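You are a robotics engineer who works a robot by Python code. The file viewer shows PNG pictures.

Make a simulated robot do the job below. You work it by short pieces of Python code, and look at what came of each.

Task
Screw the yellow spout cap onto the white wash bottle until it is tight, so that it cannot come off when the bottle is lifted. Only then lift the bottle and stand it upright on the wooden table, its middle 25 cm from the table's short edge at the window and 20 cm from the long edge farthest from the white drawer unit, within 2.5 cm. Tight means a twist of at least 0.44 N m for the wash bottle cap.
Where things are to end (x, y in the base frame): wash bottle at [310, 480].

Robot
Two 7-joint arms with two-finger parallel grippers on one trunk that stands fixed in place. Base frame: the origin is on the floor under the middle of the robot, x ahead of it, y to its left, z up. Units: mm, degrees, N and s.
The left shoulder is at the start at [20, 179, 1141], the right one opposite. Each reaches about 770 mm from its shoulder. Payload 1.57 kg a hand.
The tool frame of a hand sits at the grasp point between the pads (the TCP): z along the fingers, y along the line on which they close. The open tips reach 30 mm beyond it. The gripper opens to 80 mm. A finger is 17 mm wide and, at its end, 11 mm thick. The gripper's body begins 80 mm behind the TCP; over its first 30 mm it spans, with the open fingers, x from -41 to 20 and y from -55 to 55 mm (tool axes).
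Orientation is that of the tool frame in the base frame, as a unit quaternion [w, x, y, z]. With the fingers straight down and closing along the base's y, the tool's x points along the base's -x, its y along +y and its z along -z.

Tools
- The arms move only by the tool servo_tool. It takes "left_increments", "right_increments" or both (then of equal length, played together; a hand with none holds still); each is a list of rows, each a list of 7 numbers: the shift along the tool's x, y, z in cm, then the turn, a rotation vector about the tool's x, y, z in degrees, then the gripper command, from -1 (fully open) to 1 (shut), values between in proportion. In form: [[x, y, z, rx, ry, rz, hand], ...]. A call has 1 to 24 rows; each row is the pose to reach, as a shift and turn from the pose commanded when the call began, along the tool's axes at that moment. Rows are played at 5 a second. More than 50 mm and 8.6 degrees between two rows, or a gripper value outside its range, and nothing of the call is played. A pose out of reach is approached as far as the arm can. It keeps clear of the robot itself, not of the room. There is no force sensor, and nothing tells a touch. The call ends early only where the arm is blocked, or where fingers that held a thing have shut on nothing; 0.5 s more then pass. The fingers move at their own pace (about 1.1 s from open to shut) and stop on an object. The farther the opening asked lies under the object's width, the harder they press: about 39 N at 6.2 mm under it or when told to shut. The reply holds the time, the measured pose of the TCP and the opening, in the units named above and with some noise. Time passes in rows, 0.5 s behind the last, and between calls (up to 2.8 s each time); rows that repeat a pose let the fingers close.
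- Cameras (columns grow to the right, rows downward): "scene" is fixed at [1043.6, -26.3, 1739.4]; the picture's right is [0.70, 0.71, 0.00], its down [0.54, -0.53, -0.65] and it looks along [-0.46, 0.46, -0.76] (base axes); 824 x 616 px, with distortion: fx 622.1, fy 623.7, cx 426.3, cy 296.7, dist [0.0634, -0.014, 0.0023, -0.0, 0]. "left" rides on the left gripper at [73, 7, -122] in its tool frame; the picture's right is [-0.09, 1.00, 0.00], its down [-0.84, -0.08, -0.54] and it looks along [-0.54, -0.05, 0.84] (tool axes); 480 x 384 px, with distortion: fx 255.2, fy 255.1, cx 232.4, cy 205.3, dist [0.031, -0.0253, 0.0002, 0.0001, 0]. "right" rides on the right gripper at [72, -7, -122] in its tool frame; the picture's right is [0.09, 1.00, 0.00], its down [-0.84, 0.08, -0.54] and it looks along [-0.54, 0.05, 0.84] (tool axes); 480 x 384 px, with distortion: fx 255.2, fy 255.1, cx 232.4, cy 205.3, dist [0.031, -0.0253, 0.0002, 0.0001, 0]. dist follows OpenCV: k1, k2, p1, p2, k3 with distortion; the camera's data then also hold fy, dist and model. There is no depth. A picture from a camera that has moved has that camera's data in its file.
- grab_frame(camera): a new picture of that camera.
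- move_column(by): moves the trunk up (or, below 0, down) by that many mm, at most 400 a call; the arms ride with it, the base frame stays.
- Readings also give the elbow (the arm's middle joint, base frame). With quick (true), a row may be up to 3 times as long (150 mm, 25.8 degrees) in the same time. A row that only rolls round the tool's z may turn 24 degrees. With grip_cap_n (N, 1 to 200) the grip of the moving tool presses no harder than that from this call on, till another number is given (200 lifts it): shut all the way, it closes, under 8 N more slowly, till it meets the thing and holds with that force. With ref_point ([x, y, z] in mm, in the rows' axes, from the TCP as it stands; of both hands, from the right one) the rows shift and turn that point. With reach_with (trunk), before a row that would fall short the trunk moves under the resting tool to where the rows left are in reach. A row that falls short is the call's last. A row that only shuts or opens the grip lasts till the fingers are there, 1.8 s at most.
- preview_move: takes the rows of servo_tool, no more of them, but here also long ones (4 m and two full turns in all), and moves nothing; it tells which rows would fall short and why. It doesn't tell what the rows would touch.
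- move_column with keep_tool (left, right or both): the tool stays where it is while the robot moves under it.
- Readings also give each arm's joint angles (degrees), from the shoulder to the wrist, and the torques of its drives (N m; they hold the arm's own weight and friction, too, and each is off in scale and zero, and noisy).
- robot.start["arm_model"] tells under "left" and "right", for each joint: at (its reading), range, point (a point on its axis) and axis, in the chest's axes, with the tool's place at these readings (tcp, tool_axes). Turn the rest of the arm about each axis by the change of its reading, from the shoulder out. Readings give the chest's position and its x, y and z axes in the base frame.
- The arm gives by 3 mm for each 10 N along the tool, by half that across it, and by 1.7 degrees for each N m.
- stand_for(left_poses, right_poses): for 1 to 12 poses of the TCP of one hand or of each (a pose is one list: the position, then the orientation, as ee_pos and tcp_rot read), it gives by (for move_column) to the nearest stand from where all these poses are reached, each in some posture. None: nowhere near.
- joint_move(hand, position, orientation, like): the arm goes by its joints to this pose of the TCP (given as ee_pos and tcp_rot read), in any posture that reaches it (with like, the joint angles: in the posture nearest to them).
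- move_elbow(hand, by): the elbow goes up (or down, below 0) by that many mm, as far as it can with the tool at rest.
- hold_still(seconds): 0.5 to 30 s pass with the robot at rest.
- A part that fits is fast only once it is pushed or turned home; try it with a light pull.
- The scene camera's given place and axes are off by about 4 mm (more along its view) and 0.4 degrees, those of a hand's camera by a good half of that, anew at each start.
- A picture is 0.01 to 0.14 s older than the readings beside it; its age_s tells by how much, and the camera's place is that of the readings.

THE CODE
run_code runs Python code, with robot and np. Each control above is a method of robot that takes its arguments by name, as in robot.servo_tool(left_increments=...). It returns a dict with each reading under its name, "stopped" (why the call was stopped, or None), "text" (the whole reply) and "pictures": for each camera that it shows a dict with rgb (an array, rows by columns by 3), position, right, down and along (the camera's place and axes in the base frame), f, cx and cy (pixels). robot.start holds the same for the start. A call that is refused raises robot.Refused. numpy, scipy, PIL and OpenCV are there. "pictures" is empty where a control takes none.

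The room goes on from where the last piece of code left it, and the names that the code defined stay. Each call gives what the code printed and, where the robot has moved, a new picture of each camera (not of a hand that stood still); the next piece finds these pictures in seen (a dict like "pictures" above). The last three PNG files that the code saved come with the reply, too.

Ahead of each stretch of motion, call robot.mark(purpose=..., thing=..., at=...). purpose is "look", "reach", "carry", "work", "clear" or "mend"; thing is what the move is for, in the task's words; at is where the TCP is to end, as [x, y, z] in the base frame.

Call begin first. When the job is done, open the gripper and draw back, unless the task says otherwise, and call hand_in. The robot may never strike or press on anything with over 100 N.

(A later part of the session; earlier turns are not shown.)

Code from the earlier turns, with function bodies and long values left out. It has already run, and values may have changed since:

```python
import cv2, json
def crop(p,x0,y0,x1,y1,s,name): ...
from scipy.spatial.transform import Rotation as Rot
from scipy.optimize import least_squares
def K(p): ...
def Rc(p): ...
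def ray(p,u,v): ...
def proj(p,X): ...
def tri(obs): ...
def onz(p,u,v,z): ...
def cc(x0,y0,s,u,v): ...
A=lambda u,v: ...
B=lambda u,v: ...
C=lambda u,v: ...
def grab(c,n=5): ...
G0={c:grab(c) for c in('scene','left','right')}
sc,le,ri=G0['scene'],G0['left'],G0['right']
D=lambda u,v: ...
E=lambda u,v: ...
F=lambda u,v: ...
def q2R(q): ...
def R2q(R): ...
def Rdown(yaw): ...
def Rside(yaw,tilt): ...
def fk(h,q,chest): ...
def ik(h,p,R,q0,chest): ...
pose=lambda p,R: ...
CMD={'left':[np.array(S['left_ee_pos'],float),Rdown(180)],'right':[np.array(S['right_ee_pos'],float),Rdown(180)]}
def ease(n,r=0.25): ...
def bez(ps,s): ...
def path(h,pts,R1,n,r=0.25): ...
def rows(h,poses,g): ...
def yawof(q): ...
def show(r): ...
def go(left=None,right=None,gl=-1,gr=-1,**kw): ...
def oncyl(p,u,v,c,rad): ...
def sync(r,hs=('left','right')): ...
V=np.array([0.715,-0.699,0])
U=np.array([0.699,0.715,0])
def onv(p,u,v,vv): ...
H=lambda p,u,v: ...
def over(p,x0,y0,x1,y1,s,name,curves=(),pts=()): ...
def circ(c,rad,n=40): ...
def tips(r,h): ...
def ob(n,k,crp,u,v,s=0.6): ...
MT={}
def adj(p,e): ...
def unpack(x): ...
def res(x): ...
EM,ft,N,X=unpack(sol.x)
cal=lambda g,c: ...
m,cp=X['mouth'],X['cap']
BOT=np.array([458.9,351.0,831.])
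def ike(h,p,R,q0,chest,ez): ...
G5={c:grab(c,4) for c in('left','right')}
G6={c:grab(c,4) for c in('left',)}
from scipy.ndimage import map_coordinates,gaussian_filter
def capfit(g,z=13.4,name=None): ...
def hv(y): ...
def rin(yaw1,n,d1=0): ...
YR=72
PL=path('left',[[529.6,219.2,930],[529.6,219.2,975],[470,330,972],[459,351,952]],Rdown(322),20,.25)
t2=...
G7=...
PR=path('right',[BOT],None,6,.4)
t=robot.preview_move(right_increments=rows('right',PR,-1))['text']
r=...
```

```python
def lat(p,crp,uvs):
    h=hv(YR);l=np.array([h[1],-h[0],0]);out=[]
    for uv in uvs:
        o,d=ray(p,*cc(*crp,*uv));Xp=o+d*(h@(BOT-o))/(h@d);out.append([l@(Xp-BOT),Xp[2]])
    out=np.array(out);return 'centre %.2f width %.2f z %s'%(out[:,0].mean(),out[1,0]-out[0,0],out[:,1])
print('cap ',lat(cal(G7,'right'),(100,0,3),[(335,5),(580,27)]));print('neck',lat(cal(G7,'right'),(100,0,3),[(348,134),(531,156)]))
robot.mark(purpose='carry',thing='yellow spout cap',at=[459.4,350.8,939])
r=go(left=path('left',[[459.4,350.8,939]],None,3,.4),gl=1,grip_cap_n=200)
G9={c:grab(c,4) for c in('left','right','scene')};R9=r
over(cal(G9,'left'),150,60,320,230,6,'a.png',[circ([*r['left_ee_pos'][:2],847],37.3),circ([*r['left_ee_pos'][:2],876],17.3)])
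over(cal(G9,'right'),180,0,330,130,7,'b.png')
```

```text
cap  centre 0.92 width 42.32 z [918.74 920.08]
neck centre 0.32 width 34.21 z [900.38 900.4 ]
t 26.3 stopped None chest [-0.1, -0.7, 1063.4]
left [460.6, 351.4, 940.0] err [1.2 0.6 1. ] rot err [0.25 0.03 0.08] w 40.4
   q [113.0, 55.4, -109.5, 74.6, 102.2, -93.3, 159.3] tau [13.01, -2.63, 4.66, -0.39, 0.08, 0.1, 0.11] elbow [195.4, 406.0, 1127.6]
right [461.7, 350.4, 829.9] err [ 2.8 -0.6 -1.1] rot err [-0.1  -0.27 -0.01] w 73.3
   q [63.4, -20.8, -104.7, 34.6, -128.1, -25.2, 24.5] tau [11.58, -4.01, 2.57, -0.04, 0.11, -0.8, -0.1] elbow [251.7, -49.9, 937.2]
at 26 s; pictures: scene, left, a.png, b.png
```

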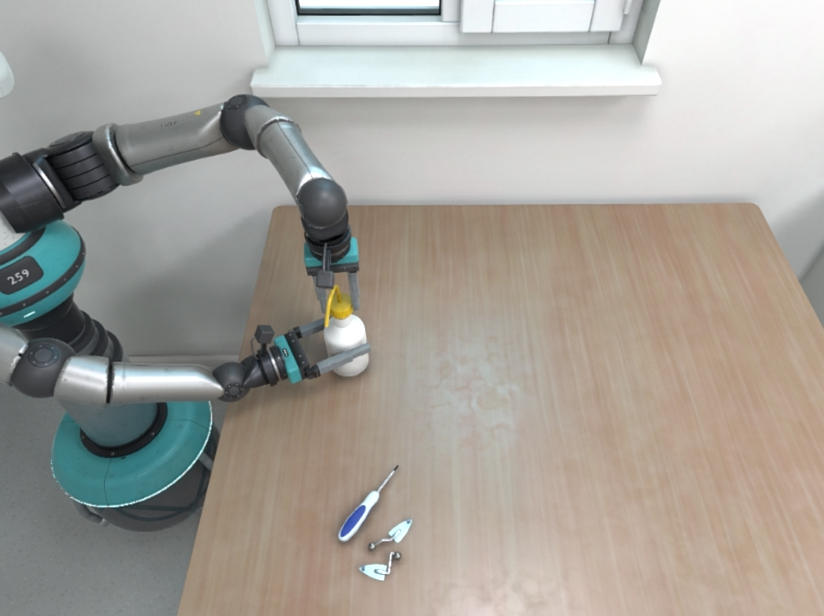

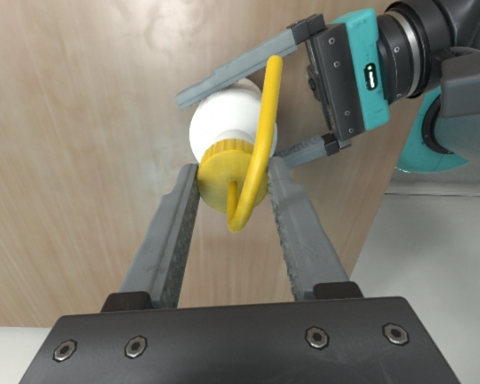

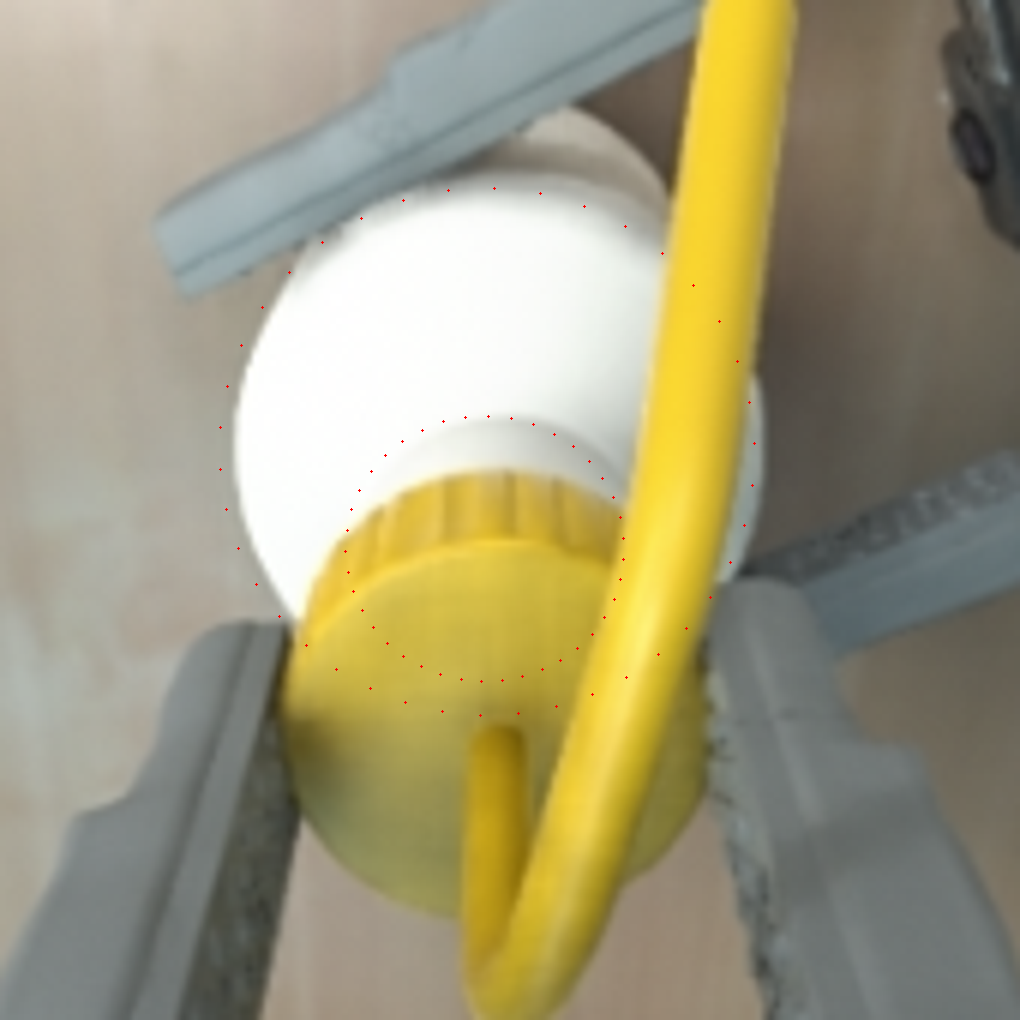

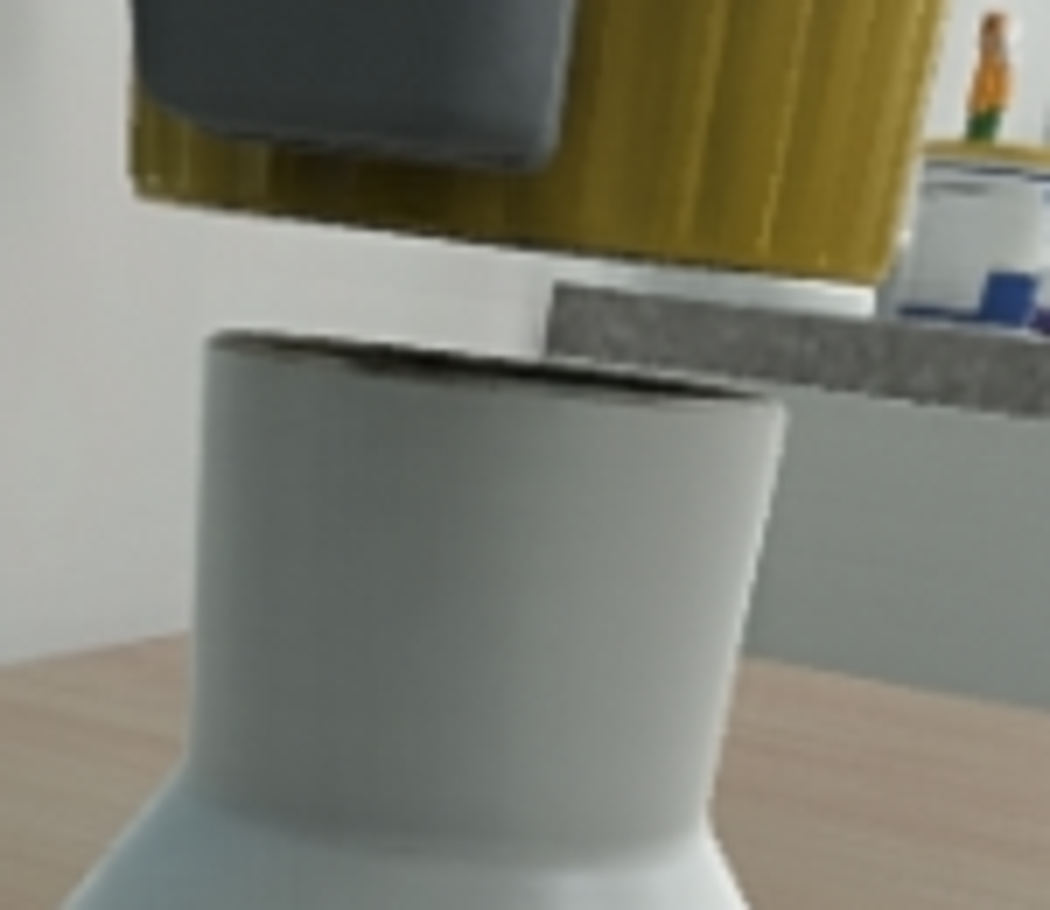

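```python
print('cap ',lat(cal(G9,'right'),(180,0,7),[(131,192),(886,284)]));print('neck',lat(cal(G9,'right'),(180,0,7),[(206,337),(788,405)]))
t=adj(MT['left'],EM['left'])
for z,uvs in[(939.5-847,[(234,455),(767,440)]),(13.4,[(283,735),(712,720)])]:
    a=[onz(t,*cc(150,60,6,*uv),z) for uv in uvs];print(z,(a[0]+a[1])/2,np.linalg.norm(a[0]-a[1]))
def wrench(r,r0,h):
    p,R,pts,axs=fk(h,r[h+'_joint angles'],np.array(r['chest position']))
    J=np.c_[np.cross(axs,(p-pts)/1000),axs];dt=np.array(r[h+'_joint torques'])-r0[h+'_joint torques']
    sg=np.array([.3,.35,.2,.25,.06,.06,.04]);pr=np.array([15,15,15,.6,.6,.6])
    return np.linalg.lstsq(np.r_[J/sg[:,None],np.diag(1/pr)],np.r_[dt/sg,np.zeros(6)],rcond=None)[0]
```

```text
cap  centre 0.16 width 43.24 z [907.24 907.31]
neck centre 0.32 width 34.50 z [900.78 900.86]
92.5 [ 4.18  0.59 92.5 ] 73.90542868628758
13.4 [ 2.18  0.03 13.4 ] 41.40413622297514
at 26 s; pictures: none, as the robot has not moved
```

```python
AX=np.array([459.3,350.4])
robot.mark(purpose='carry',thing='yellow spout cap',at=[*AX,920])
r=go(left=path('left',[[*AX,932],[*AX,920]],None,6,.3),gl=1)
G10={c:grab(c,4) for c in('left','right')};R10=r
print('wrench L',wrench(r,R9,'left'),'R',wrench(r,R9,'right'))
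def capz(g):
    p=cal(g,'right');im=g['right']['rgb'];Y=gaussian_filter((im[...,0]-im[...,2])/(im.sum(2)+30),.5);out=[]
    for a in np.radians(YR+180+np.array([-50,-30,-10,10,30,50])):
        zz=np.linspace(872,910,381);uv=proj(p,np.c_[459.3+21*np.cos(a)+0*zz,351+21*np.sin(a)+0*zz,zz]);v=map_coordinates(Y,uv[:,::-1].T,order=1)
        out.append(zz[np.argmax(v>0.45*v.max())])
    return np.array(out)
print(capz(G9),capz(G10))
over(cal(G10,'right'),170,0,340,150,6,'b.png')
```

```text
t 27.8 stopped None chest [-0.2, -0.7, 1063.5]
left [459.6, 350.5, 920.6] err [0.3 0.1 0.6] rot err [0.15 0.07 0.08] w 40.4
   q [110.9, 56.0, -109.6, 75.8, 101.5, -91.0, 160.0] tau [12.0, -3.16, 4.46, -0.63, 0.26, 0.07, 0.08] elbow [196.9, 405.4, 1120.5]
right [461.8, 350.3, 830.0] err [ 2.9 -0.7 -1. ] rot err [ 0.01 -0.29 -0.12] w 73.3
   q [63.4, -20.8, -104.7, 34.6, -128.1, -25.2, 24.5] tau [11.27, -4.17, 2.42, -0.05, 0.03, -0.83, 0.04] elbow [251.7, -49.9, 937.2]
wrench L [ 3.03 -0.04 -1.11 -0.16  0.71 -0.03] R [ 1.04  0.51 -0.86  0.08  0.11  0.53]
[907.  906.9 906.8 906.9 906.9 907.1] [888.  888.1 888.1 888.1 888.1 888.2]
at 28 s; pictures: scene, right, left, b.png
```

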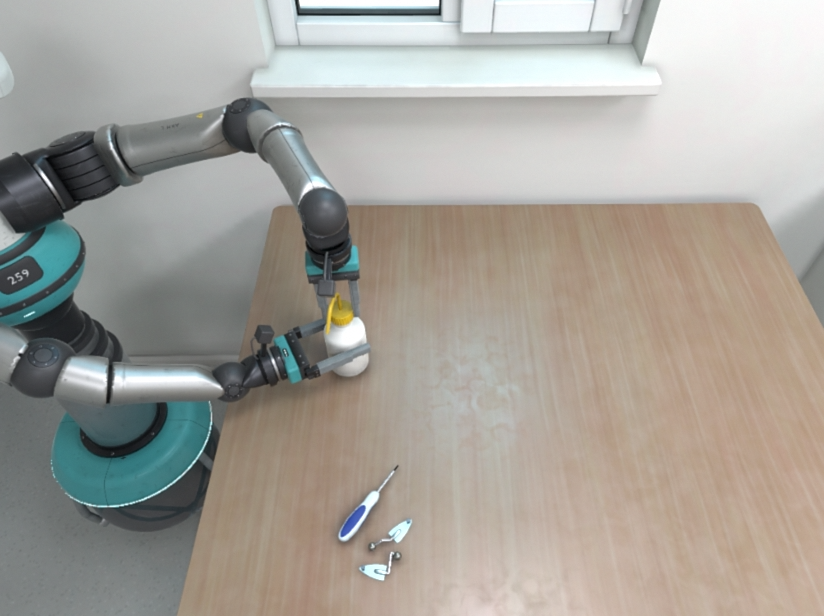

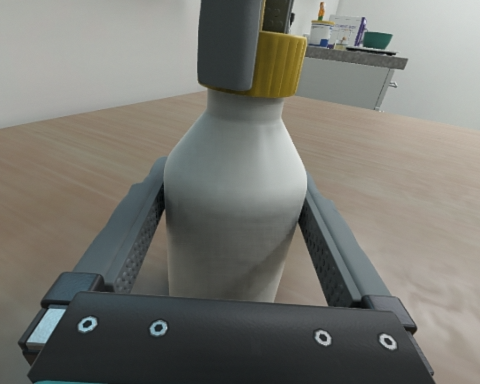

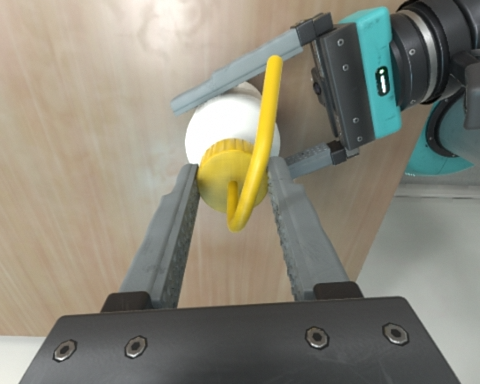

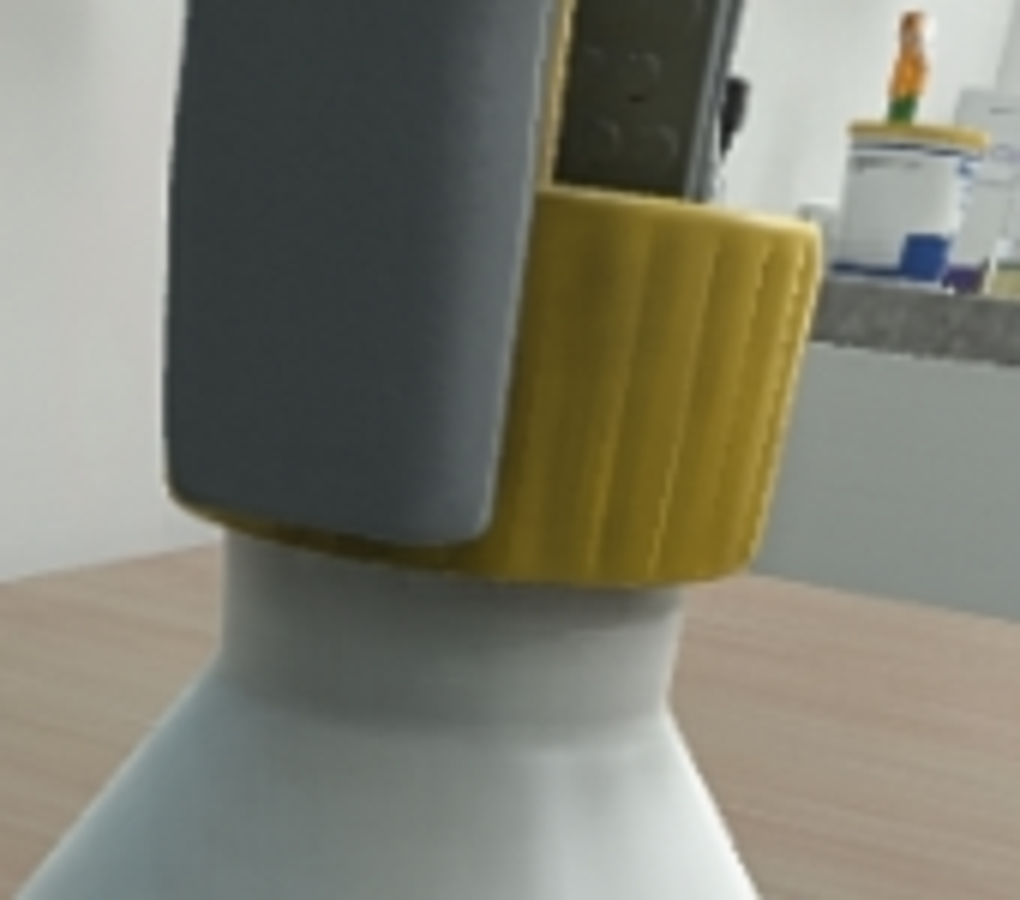

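```python
robot.mark(purpose='carry',thing='yellow spout cap',at=[*AX,916])
r=go(left=path('left',[[*AX,916]],None,2,.3),gl=1)
G11={c:grab(c,4) for c in('left','right','scene')};R11=r
print('wrench L',wrench(r,R9,'left'),'R',wrench(r,R9,'right'));print(capz(G11))
```

```text
t 28.3 stopped None chest [-0.4, -0.8, 1063.5]
left [459.6, 350.5, 920.5] err [0.3 0.1 4.5] rot err [0.25 0.03 0.08] w 40.4
   q [110.8, 56.0, -109.6, 75.8, 101.4, -91.0, 159.9] tau [8.8, -3.24, 3.09, -0.23, 0.24, 0.42, 0.07] elbow [200.1, 407.6, 1118.5]
right [461.8, 350.3, 830.0] err [ 2.9 -0.7 -1. ] rot err [-0.1  -0.27 -0.01] w 73.3
   q [63.4, -20.9, -104.8, 34.4, -128.2, -25.3, 24.7] tau [11.07, -4.45, 2.31, 0.58, 0.06, -0.92, -0.05] elbow [250.9, -49.3, 942.3]
wrench L [ 4.84 -0.76 -8.15 -0.1   0.75 -0.04] R [-2.32 -1.12  0.14 -0.01  0.06 -0.11]
[888.  888.  888.1 888.1 888.1 888.2]
at 28 s; pictures: scene
```

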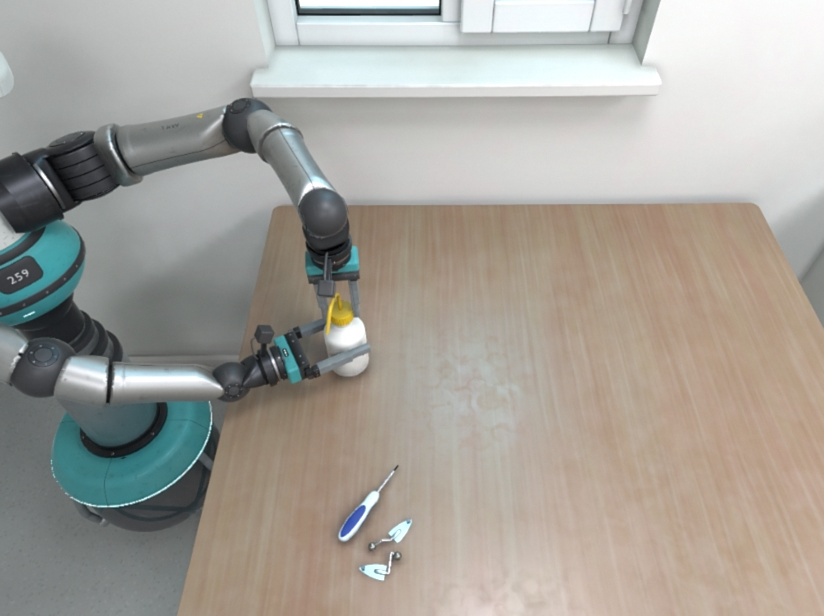

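```python
TURN=0
def turn(deg,z1,n,g=1,r_=.3):
    global TURN
    p0,R0=CMD['left'];p1=np.array([*AX,z1])
    P=[(p0+(p1-p0)*s,R0@Rot.from_rotvec([0,0,deg*s],degrees=True).as_matrix()) for s in ease(n,r_)]
    t=robot.preview_move(left_increments=rows('left',P,g))['text']
    assert 'every row' in t,t
    r=go(left=P,gl=g);TURN+=deg;print(r['text'].split('right_elbow')[1].split('trunk')[0]);return r
def spout(g):
    im=g['left']['rgb'];Y=(im[...,0]-im[...,2])/(im.sum(2)+30);M=(Y>0.2).astype(np.uint8)
    n,lab,st,_=cv2.connectedComponentsWithStats(M);k=lab[175,220];vv,uu=np.nonzero(lab==k)
    d=np.hypot(uu-233,vv-182);s=d>d.max()-12;t=adj(MT['left'],EM['left']);X_=onz(t,uu[s].mean(),vv[s].mean(),-4)
    return round(float(np.degrees(np.arctan2(X_[1],X_[0]))),2)
def chk(r):
    g={c:grab(c,3) for c in('left','right','scene')}
    print('TURN',TURN,'capz',capz(g),'spout in hand',spout(g),'tau7',r['left_joint torques'][6],'wrench L',wrench(r,R9,'left'),'R',wrench(r,R9,'right'))
    crop(g['scene'],290,280,400,390,7,'c.png');return g
print(spout(G11))
robot.mark(purpose='work',thing='yellow spout cap',at=[*AX,914])
r=turn(180,915.3,15);G12=chk(r)
```

```text
19.86
t 31.8 stopped None chest [1.1, -0.2, 1062.4]
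left [460.7, 349.7, 917.6] err [ 1.4 -0.7  2.3] rot err [ 0.14 -0.29 -0.17] w 40.4
   q [106.4, 56.9, -102.5, 76.2, 98.0, -93.2, -19.6] tau [10.74, -1.38, 3.3, 0.43, 0.27, -0.17, 0.1] elbow [195.4, 407.2, 1111.1]
right [461.8, 350.2, 830.0] err [ 2.9 -0.8 -1. ] rot err [-0.08 -0.16  0.1 ] w 73.3
   q [63.5, -20.6, -104.4, 35.1, -128.0, -24.8, 24.3] tau [11.3, -4.44, 2.98, 0.46, 0.12, -0.95, -0.18] elbow [251.3, -46.4, 938.8]
: [251.3, -46.4, 938.8]
left joints allow a turn about the tool's z of: [150.0, -190.0]

TURN 180 capz [885.2 885.9 886.  886.  886.  886.1] spout in hand 19.95 tau7 0.1 wrench L [-5.48 -0.35 -5.03 -0.02 -0.83 -0.02] R [-2.2  -0.35  0.79  0.04 -0.09 -0.55]
at 32 s; pictures: scene, right, left, c.png
```

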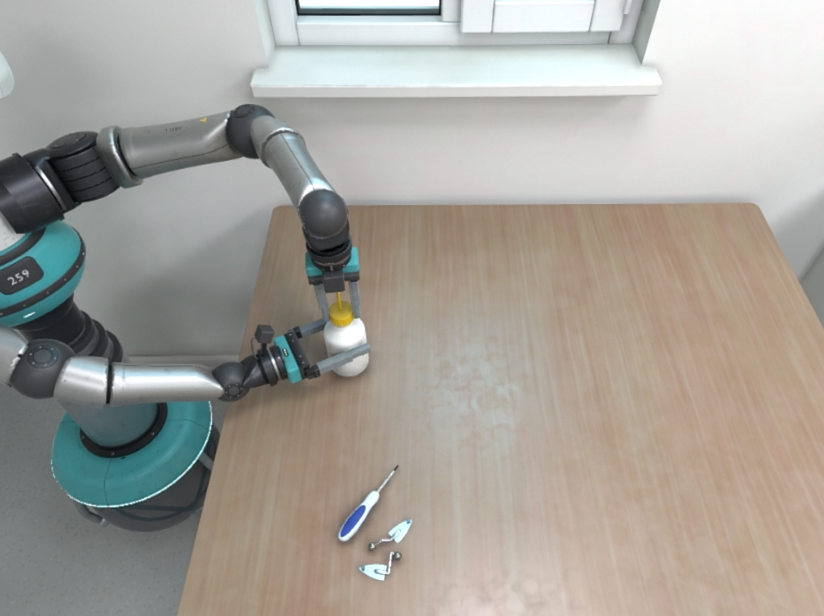

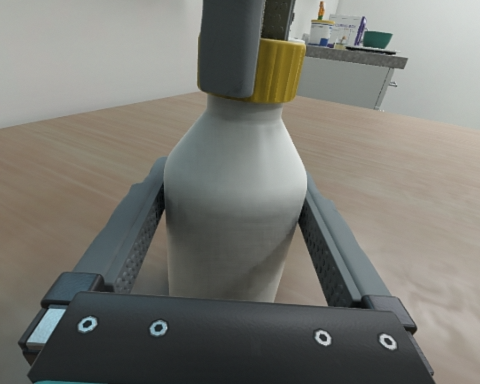

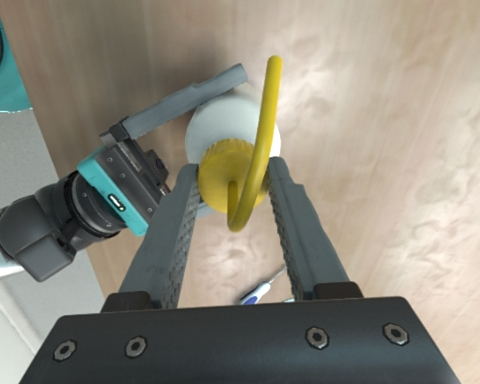

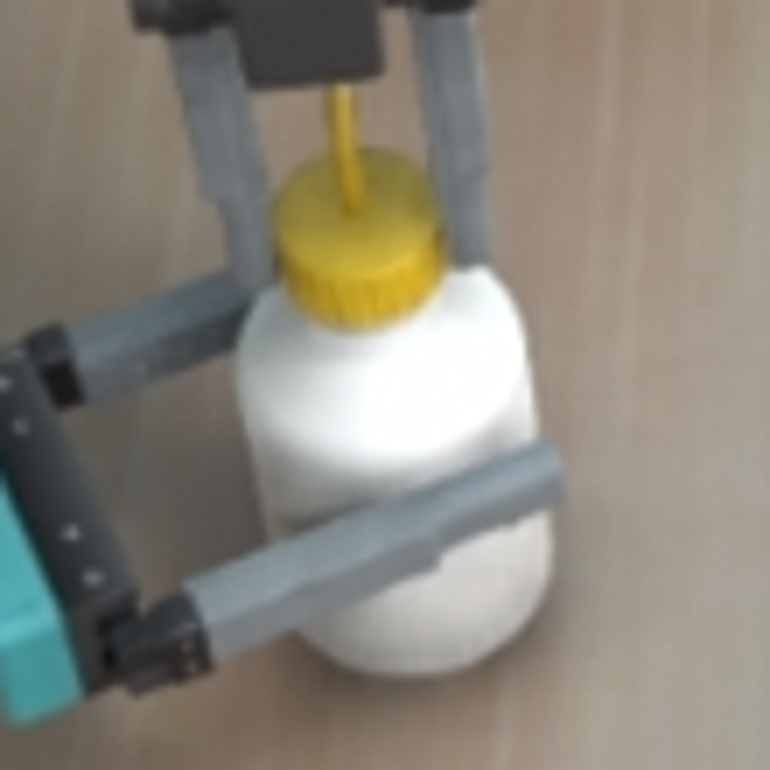

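```python
r=turn(90,914.6,8);G13=chk(r)
```

```text
t 34.0 stopped None chest [-0.4, 0.4, 1064.2]
left [459.7, 350.5, 917.4] err [0.4 0.1 2.8] rot err [-0.1  -0.05  1.75] w 40.4
   q [103.9, 57.0, -99.0, 75.5, 96.7, -94.3, -108.1] tau [10.09, -1.75, 3.31, 1.83, 0.41, -0.45, -0.79] elbow [198.4, 407.6, 1104.6]
right [460.5, 350.2, 829.9] err [ 1.6 -0.8 -1.1] rot err [-0.04 -0.23 -1.34] w 73.3
   q [62.5, -20.7, -102.6, 35.3, -127.3, -23.7, 21.5] tau [11.52, -3.72, 2.89, 0.38, 0.09, -0.18, -0.17] elbow [250.0, -52.9, 936.7]
: [250.0, -52.9, 936.7]
left joints allow a turn about the tool's z of: [60.0, -280.0]

TURN 270 capz [884.6 884.1 884.  883.7 883.7 883.6] spout in hand 19.85 tau7 -0.79 wrench L [-9.3  -1.07 -5.77  0.13 -1.35 -0.9 ] R [-2.22 -0.74  2.02 -0.89  0.25 -0.74]
at 34 s; pictures: scene, right, left, c.png
```

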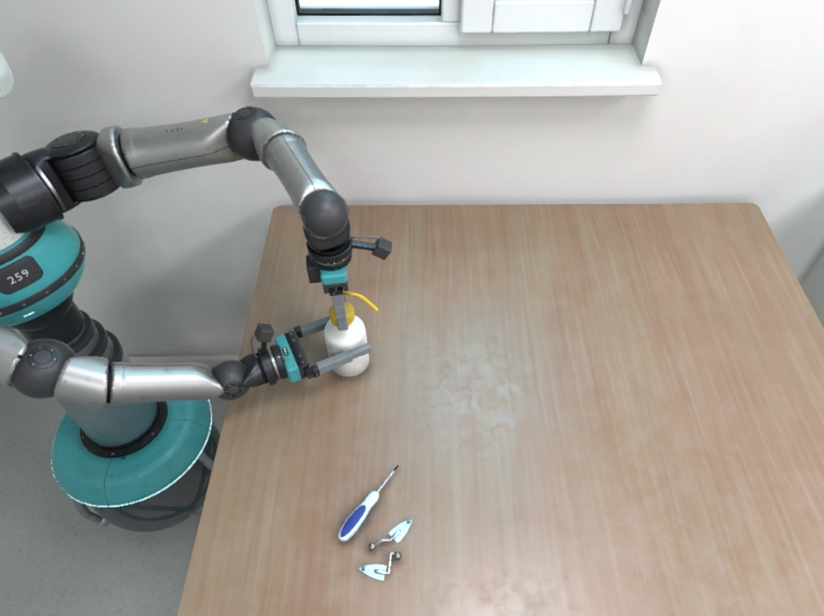

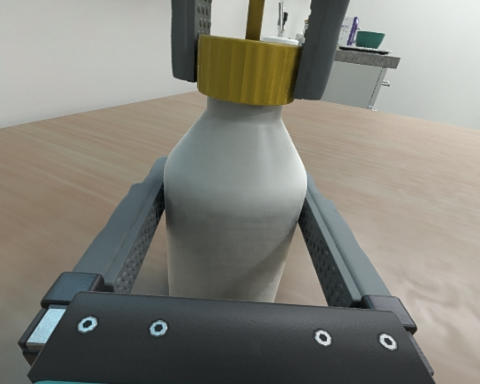

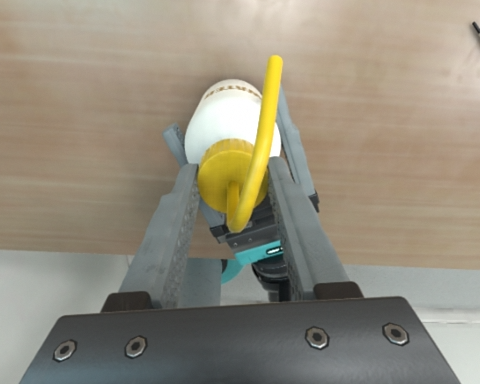

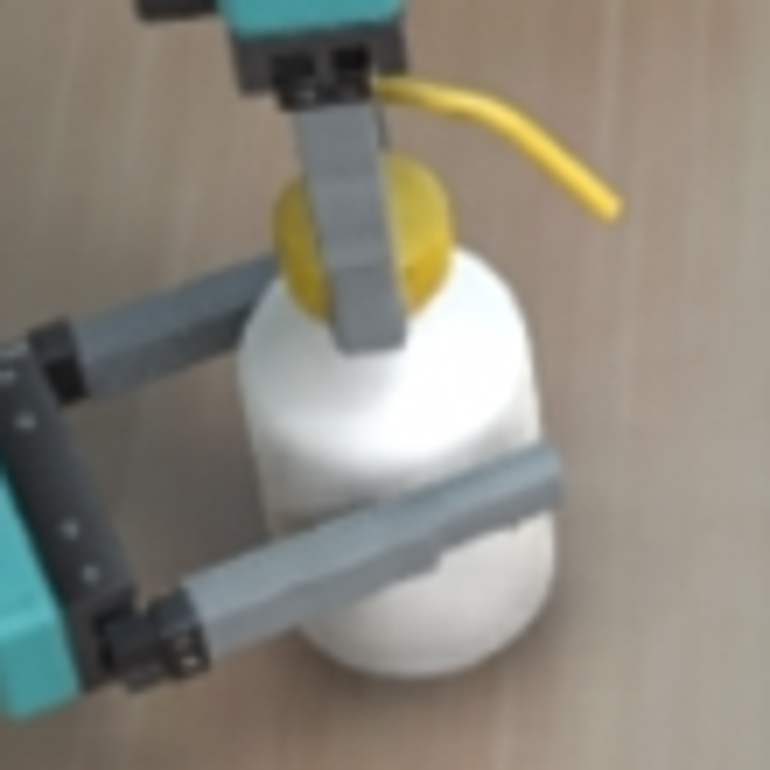

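```python
R13=r
over(cal(G13,'right'),170,0,340,150,6,'b.png',[circ([459.3,351,885],21.3),circ([459.3,351,905],21.3)])
print(lat(cal(G13,'right'),(0,0,1),[(198.5,36),(303,47)]))
def dsill(P):
    P=np.atleast_2d(P);du=np.maximum(380-P@U,0);dv=np.maximum(P@V+310,0);dz=np.maximum(np.maximum(P[:,2]-1092,1050-P[:,2]),0)
    return np.sqrt(du**2+dv**2+dz**2).min()
ql=np.array(r['left_joint angles'])
for cz in(1250,1300,1340):
  for tz in(917,955,1010):
    ch=np.array([0,0,cz]);out=[]
    for ez in range(1060,1400,20):
        q,e=ike('left',np.array([310,480,tz]),Rdown(52),np.array([60,70,-70,100,100,-90,-120.]),ch,ez)
        if e<2:
            pts=fk('left',q,ch)[2];seg=np.r_[np.linspace(pts[1],pts[3],12),np.linspace(pts[3],pts[4],5),np.linspace(pts[4],pts[5],12)]
            out.append((round(dsill(seg)),round(pts[3][2]),round(V@pts[3]),round(q[1])))
    print(cz,tz,'worst',min(out),'min v',min(o[2] for o in out),'j2',min(o[3] for o in out),max(o[3] for o in out))
for d,y,up_ in[(140,72,0),(140,72,15),(140,78,10)]:
    PR=path('right',[BOT-70*hv(72),BOT-d*hv(y)+[0,0,up_]],Rside(y,0),9,.35)
    print(d,y,up_,robot.preview_move(right_increments=rows('right',PR,-1))['text'][:160])
```

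```text
centre 2.07 width 41.95 z [902.83 903.41]
1250 917 worst (52, 1120, -277, 63) min v -291 j2 47 86
1250 955 worst (56, 1120, -274, 62) min v -296 j2 48 135
1250 1010 worst (143, 1235, -301, 93) min v -301 j2 92 123
1300 917 worst (76, 1140, -263, 56) min v -280 j2 28 82
1300 955 worst (78, 1140, -262, 56) min v -288 j2 33 86
1300 1010 worst (84, 1140, -253, 54) min v -297 j2 49 112
1340 917 worst (96, 1160, -248, 51) min v -268 j2 19 77
1340 955 worst (99, 1160, -250, 51) min v -279 j2 20 82
1340 1010 worst (106, 1160, -244, 50) min v -291 j2 38 87
140 72 0 every row is in reach
140 72 15 every row is in reach
140 78 10 every row is in reach
at 34 s; pictures: scene, b.png
```

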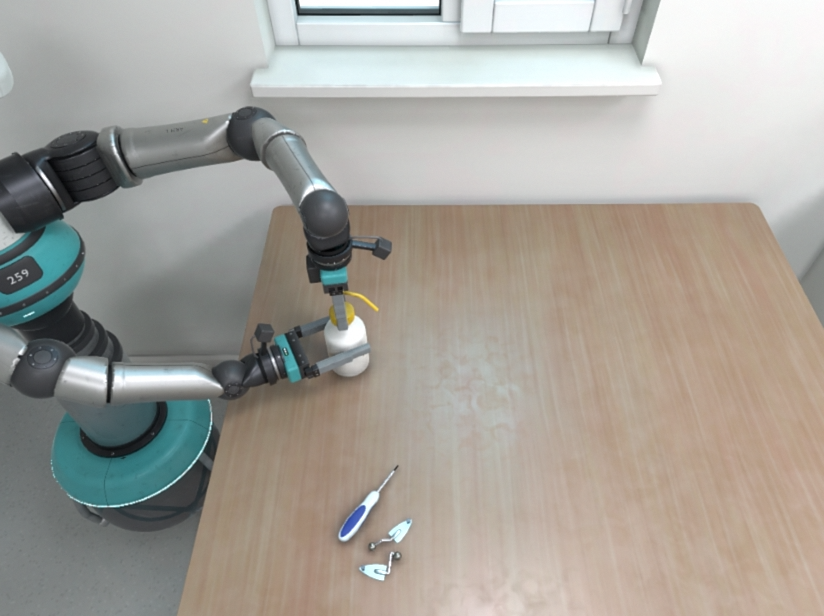

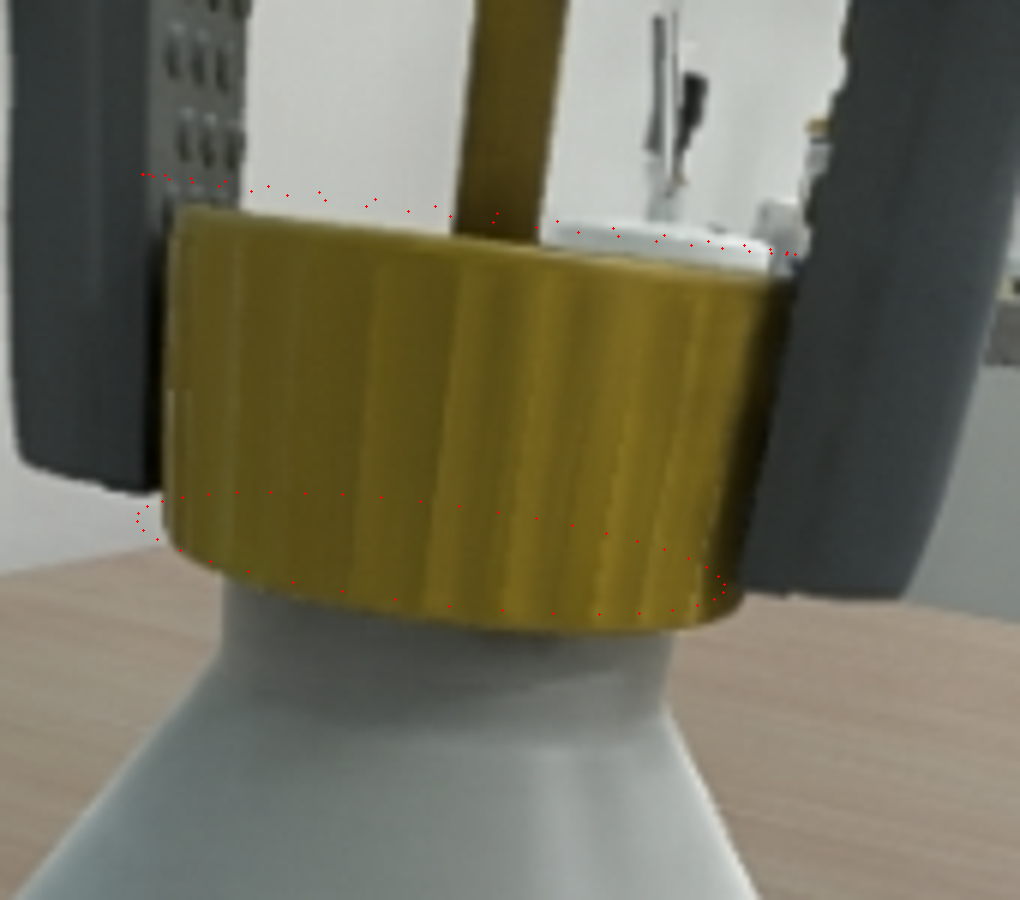

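```python
robot.mark(purpose='clear',thing='white wash bottle',at=(BOT-140*hv(72)+[0,0,15]).tolist())
PR=[tuple(CMD['right'])]+path('right',[BOT-70*hv(72),BOT-140*hv(72)+[0,0,15]],Rside(72,0),9,.35)
r=go(right=PR,gr=-1);print(r['text'].split('right_elbow')[1].split('trunk')[0]);R14=r
G14={c:grab(c,3) for c in('left','right','scene')}
if not r['stopped'] and np.linalg.norm(np.array(r['right_ee_pos'])-CMD['right'][0])<6:
    robot.mark(purpose='carry',thing='white wash bottle',at=[*AX,957])
    r=go(left=path('left',[[*AX,957]],None,5,.4),gl=1);R15=r
    G15={c:grab(c,3) for c in('left','right','scene')}
    print(wrench(r,R9,'left'),spout(G15))
    over(cal(G15,'right'),130,0,370,260,4,'b.png',[circ([459.5,350.7,790],33),circ([459.5,350.7,887],37)])
```

```text
t 36.6 stopped None chest [-0.4, 0.5, 1064.1]
left [460.7, 349.1, 916.8] err [ 1.4 -1.3  2.2] rot err [-0.11 -0.31 -0.05] w 40.4
   q [103.9, 57.3, -98.9, 76.2, 96.5, -94.2, -109.4] tau [10.42, -1.41, 3.01, 0.2, -0.03, -0.31, 0.08] elbow [195.4, 408.7, 1102.2]
right [415.7, 215.1, 845.7] err [ 0.06 -2.75 -0.3 ] rot err [ 0.01 -0.29 -0.12] w 80.0
   q [52.2, 15.5, -84.1, 87.8, -123.2, -6.1, -3.2] tau [11.24, -1.77, 4.2, 2.9, 0.0, -0.92, -0.06] elbow [253.2, -228.6, 888.1]
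: [253.2, -228.6, 888.1]
right joints allow a turn about the tool's z of: [190.0, -200.0]

t 38.1 stopped None chest [-0.4, -0.2, 1062.5]
left [459.0, 350.5, 957.1] err [-0.3  0.1  0.1] rot err [ 0.26 -0.   -0.15] w 40.4
   q [109.0, 55.5, -99.1, 73.5, 98.1, -99.4, -110.3] tau [14.33, -3.22, 5.35, -0.46, 0.12, 0.12, 0.04] elbow [201.2, 406.7, 1119.8]
right [417.4, 216.7, 844.2] err [ 1.76 -1.15 -1.8 ] rot err [ 0.06 -0.36  0.05] w 80.0
   q [52.4, 15.4, -84.3, 87.6, -123.2, -6.3, -3.0] tau [10.39, -1.23, 4.68, 2.9, -0.01, -0.76, -0.13] elbow [248.8, -231.3, 889.6]
[ 1.06 -0.27  2.95  0.02  0.21 -0.07] 19.86
at 38 s; pictures: scene, right, left, b.png
```

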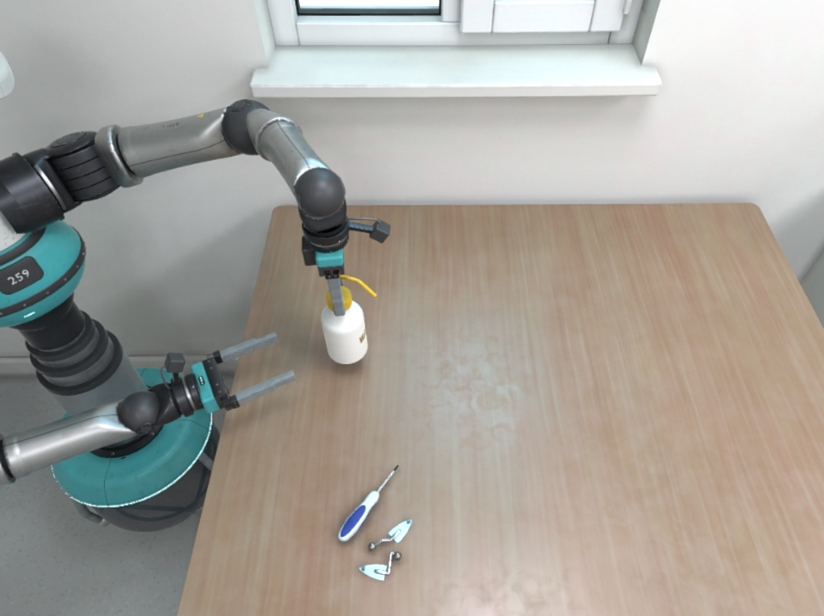

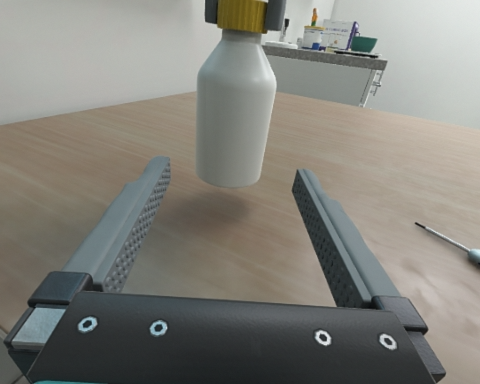

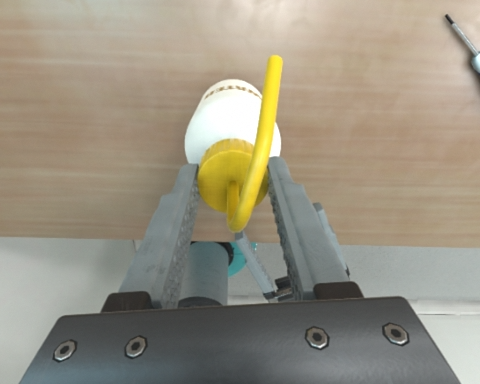

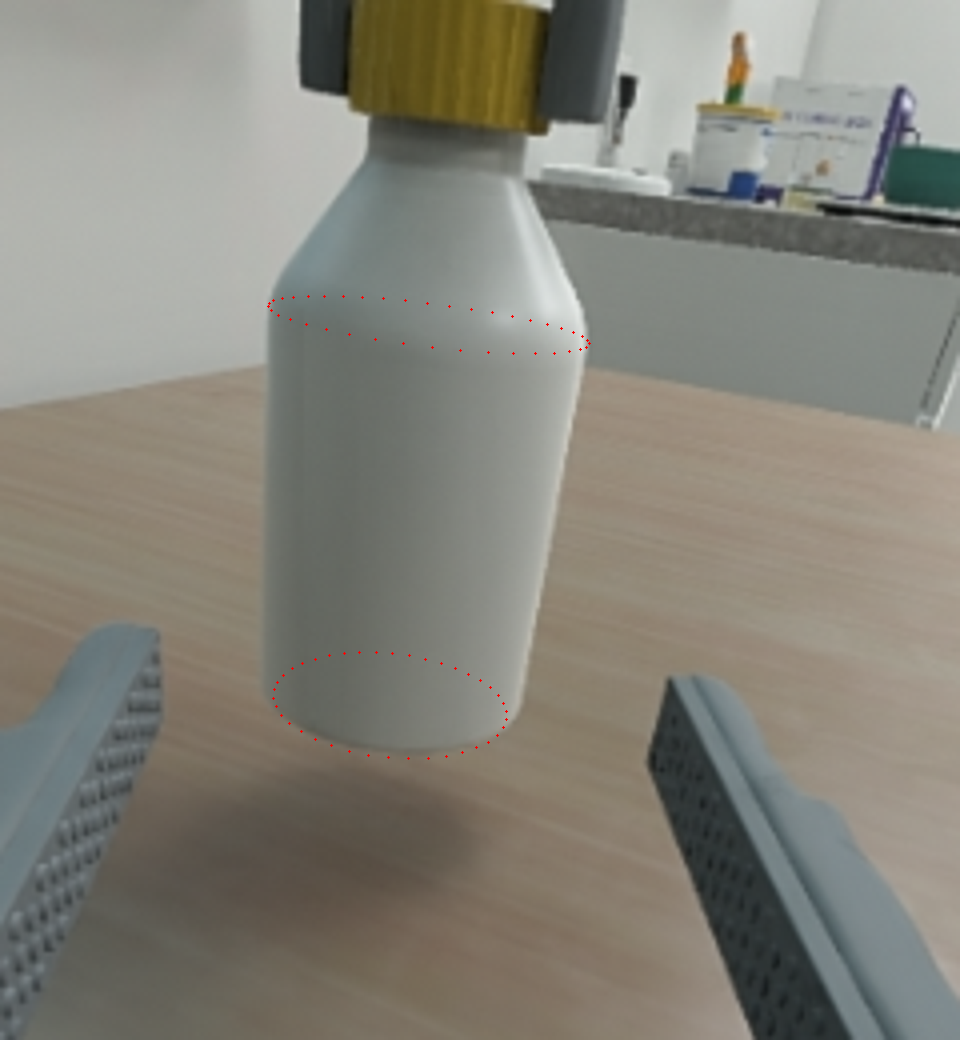

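```python
robot.mark(purpose='carry',thing='white wash bottle',at=[310,480,916])
r=robot.move_column(by=270,keep_tool='left');sync(r,['right']);show(r);print(r['text'].split('right_elbow')[1]);R16=r
PL=path('left',[[380,419,960],[310,480,960],[310,480,940],[310,480,919]],None,13,.35)
print(robot.preview_move(left_increments=rows('left',PL,1))['text'])
s_=cal(G0,'scene');e1=[onz(s_,u,v,750) for u,v in[(300,205.5),(740,203.5)]];e2=[onz(s_,u,v,750) for u,v in[(270,220),(178,615)]]
def dl(P,e):
    d=(e[1]-e[0])[:2];d/=np.linalg.norm(d);w=np.array(P[:2])-e[0][:2];return abs(d[0]*w[1]-d[1]*w[0])
print('goal from the edges',dl([310,480],e1),dl([310,480],e2))
```

```text
t 42.6 stopped None chest [-0.4, 0.3, 1330.9]
left [459.9, 351.1, 955.7] err [ 0.6  0.7 -1.3] rot err [ 0.26 -0.   -0.15] w 40.4
   q [78.6, 50.8, -106.8, 66.4, 93.4, -63.7, -112.2] tau [15.48, 1.91, 4.39, 0.02, 0.05, -0.06, 0.14] elbow [220.4, 389.6, 1283.7]
right [416.0, 215.9, 1114.0] err [0. 0. 0.] rot err [0. 0. 0.] w 80.0
   q [52.0, 15.4, -83.6, 87.8, -125.0, -5.7, -1.7] tau [9.92, -0.61, 4.94, 2.69, 0.0, -0.63, -0.12] elbow [249.1, -227.2, 1156.7]
: [249.1, -227.2, 1156.7]
trunk travel left (down, up): [-386.0, 184.0]
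chest position: [-0.4, 0.3, 1330.9]
chest axes: [[1.0, 0.0, -0.0002], [0.0, 1.0, -0.0002], [0.0002, 0.0002, 1.0]]
every row is in reach
goal from the edges 247.6794717127131 198.34164404224776
at 43 s; pictures: scene, right
```

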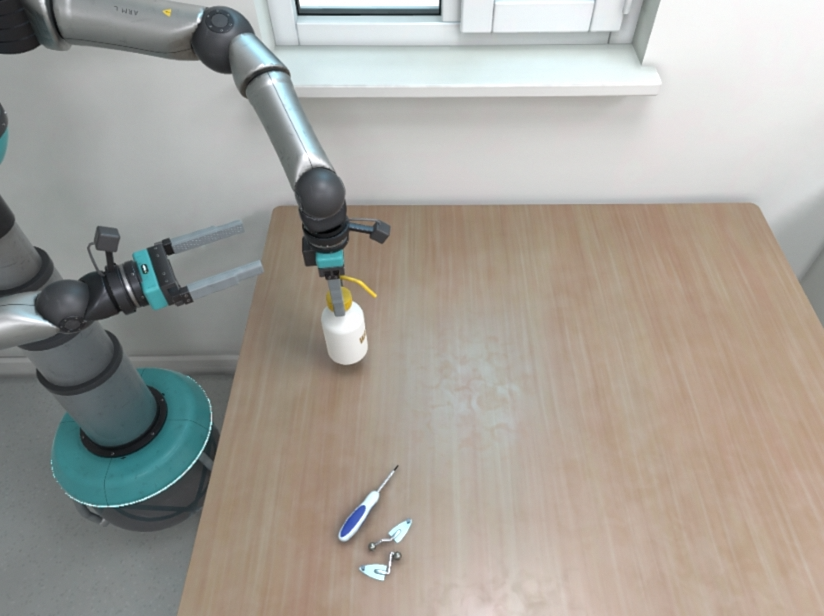

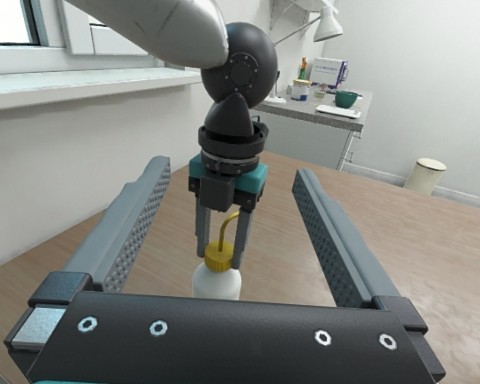

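```python
PL=path('left',[[380,419,960],[310,480,960],[310,480,935],[310,480,922],[310,480,915.3]],None,15,.35)
r=go(left=PL,gl=1);R17=r;print(r['text'].split('right_elbow')[1].split('trunk')[0])
G17={c:grab(c,3) for c in('left','right','scene')}
print(wrench(r,R16,'left'),spout(G17),'elbow v',V@r['left_elbow'])
cs=[circ([310,480,750],33),circ([310,480,847],37)]
over(cal(G17,'scene'),300,200,410,320,7,'a.png',cs)
u,v=proj(cal(G17,'right'),[310,480,830])[0].astype(int)
over(cal(G17,'right'),max(0,u-60),v-60,u+60,v+60,7,'b.png',cs)
```

```text
t 45.8 stopped None chest [-0.7, 0.2, 1330.9]
left [311.7, 479.8, 917.0] err [ 1.7 -0.2  1.7] rot err [ 0.46 -0.16 -0.05] w 40.4
   q [69.7, 78.0, -108.3, 80.2, 92.0, -51.5, -125.7] tau [8.37, 4.09, 3.37, 0.43, 0.18, 0.05, 0.11] elbow [96.0, 459.4, 1292.3]
right [415.8, 215.7, 1114.3] err [-0.2 -0.2  0.3] rot err [ 0.07  0.05 -0.07] w 80.0
   q [51.9, 15.4, -83.6, 87.9, -125.0, -5.7, -1.7] tau [10.81, -1.64, 4.56, 2.66, 0.01, -0.8, -0.04] elbow [252.6, -229.0, 1155.7]
: [252.6, -229.0, 1155.7]
left joints allow a turn about the tool's z of: [40.0, -290.0]

[-7.84  0.44 -7.36 -0.33 -1.76 -0.04] 19.85 elbow v -252.48059999999995
at 46 s; pictures: scene, left, a.png, b.png
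```

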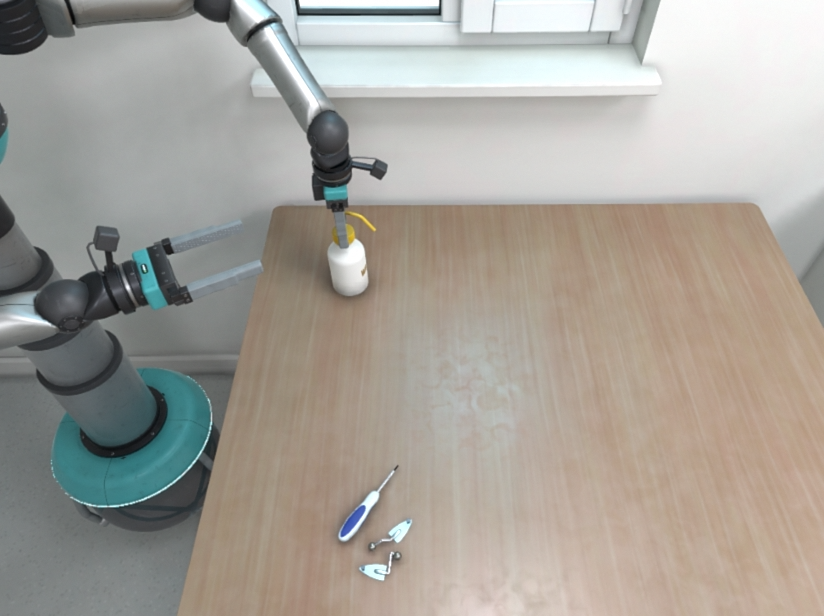

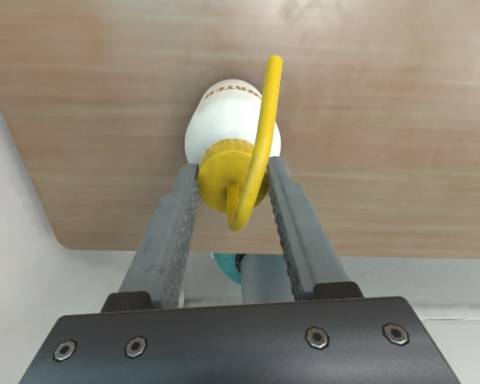

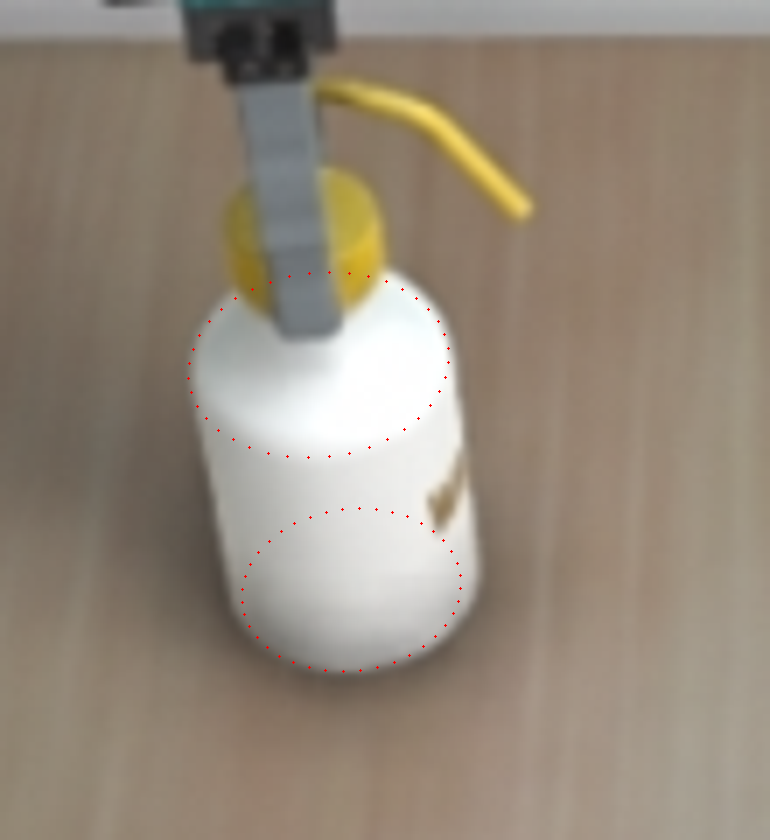

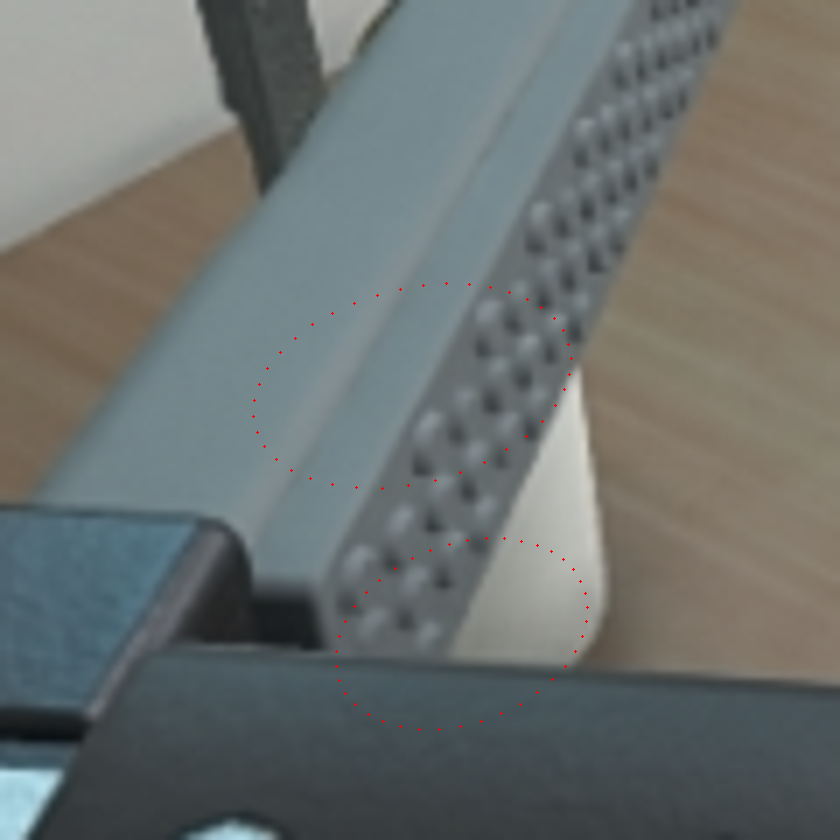

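```python
robot.mark(purpose='clear',thing='white wash bottle',at=[310,480,1030])
PL=[tuple(CMD['left'])]+path('left',[[310,480,1030]],None,7,.35)
t=robot.preview_move(left_increments=rows('left',PL,-1))['text'];print(t)
assert 'every row' in t
r=go(left=PL,gl=-1);print(r['text'].split('right_elbow')[1].split('trunk')[0])
G18={c:grab(c,3) for c in('left','right','scene')}
cs=[circ([310,480,750],33),circ([310,480,847],37),circ([310,480,904],21)]
over(cal(G18,'scene'),300,180,410,320,6,'a.png',cs)
over(cal(G18,'left'),160,40,310,190,6,'b.png',cs)
crop(np.concatenate([sc['rgb'][450:600,320:430],G18['scene']['rgb'][450:600,320:430]],1),0,0,220,150,4,'c.png')
```

```text
every row is in reach
t 48.3 stopped None chest [-0.6, 0.1, 1330.9]
left [310.2, 479.5, 1031.2] err [ 0.2 -0.5  1.2] rot err [ 0.46 -0.16 -0.05] w 80.0
   q [80.0, 89.1, -97.6, 93.4, 88.4, -72.3, -123.5] tau [6.86, 2.42, 4.84, 0.06, 0.21, 0.01, 0.02] elbow [51.9, 472.7, 1324.6]
right [415.9, 215.6, 1114.4] err [-0.1 -0.3  0.4] rot err [ 0.05 -0.07  0.18] w 80.0
   q [52.0, 15.4, -83.6, 87.9, -125.0, -5.7, -1.7] tau [10.11, -1.75, 5.11, 3.1, -0.04, -0.79, -0.14] elbow [252.6, -229.0, 1155.7]
: [252.6, -229.0, 1155.7]
left joints allow a turn about the tool's z of: [40.0, -290.0]
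at 48 s; pictures: scene, left, a.png, b.png, c.png
```

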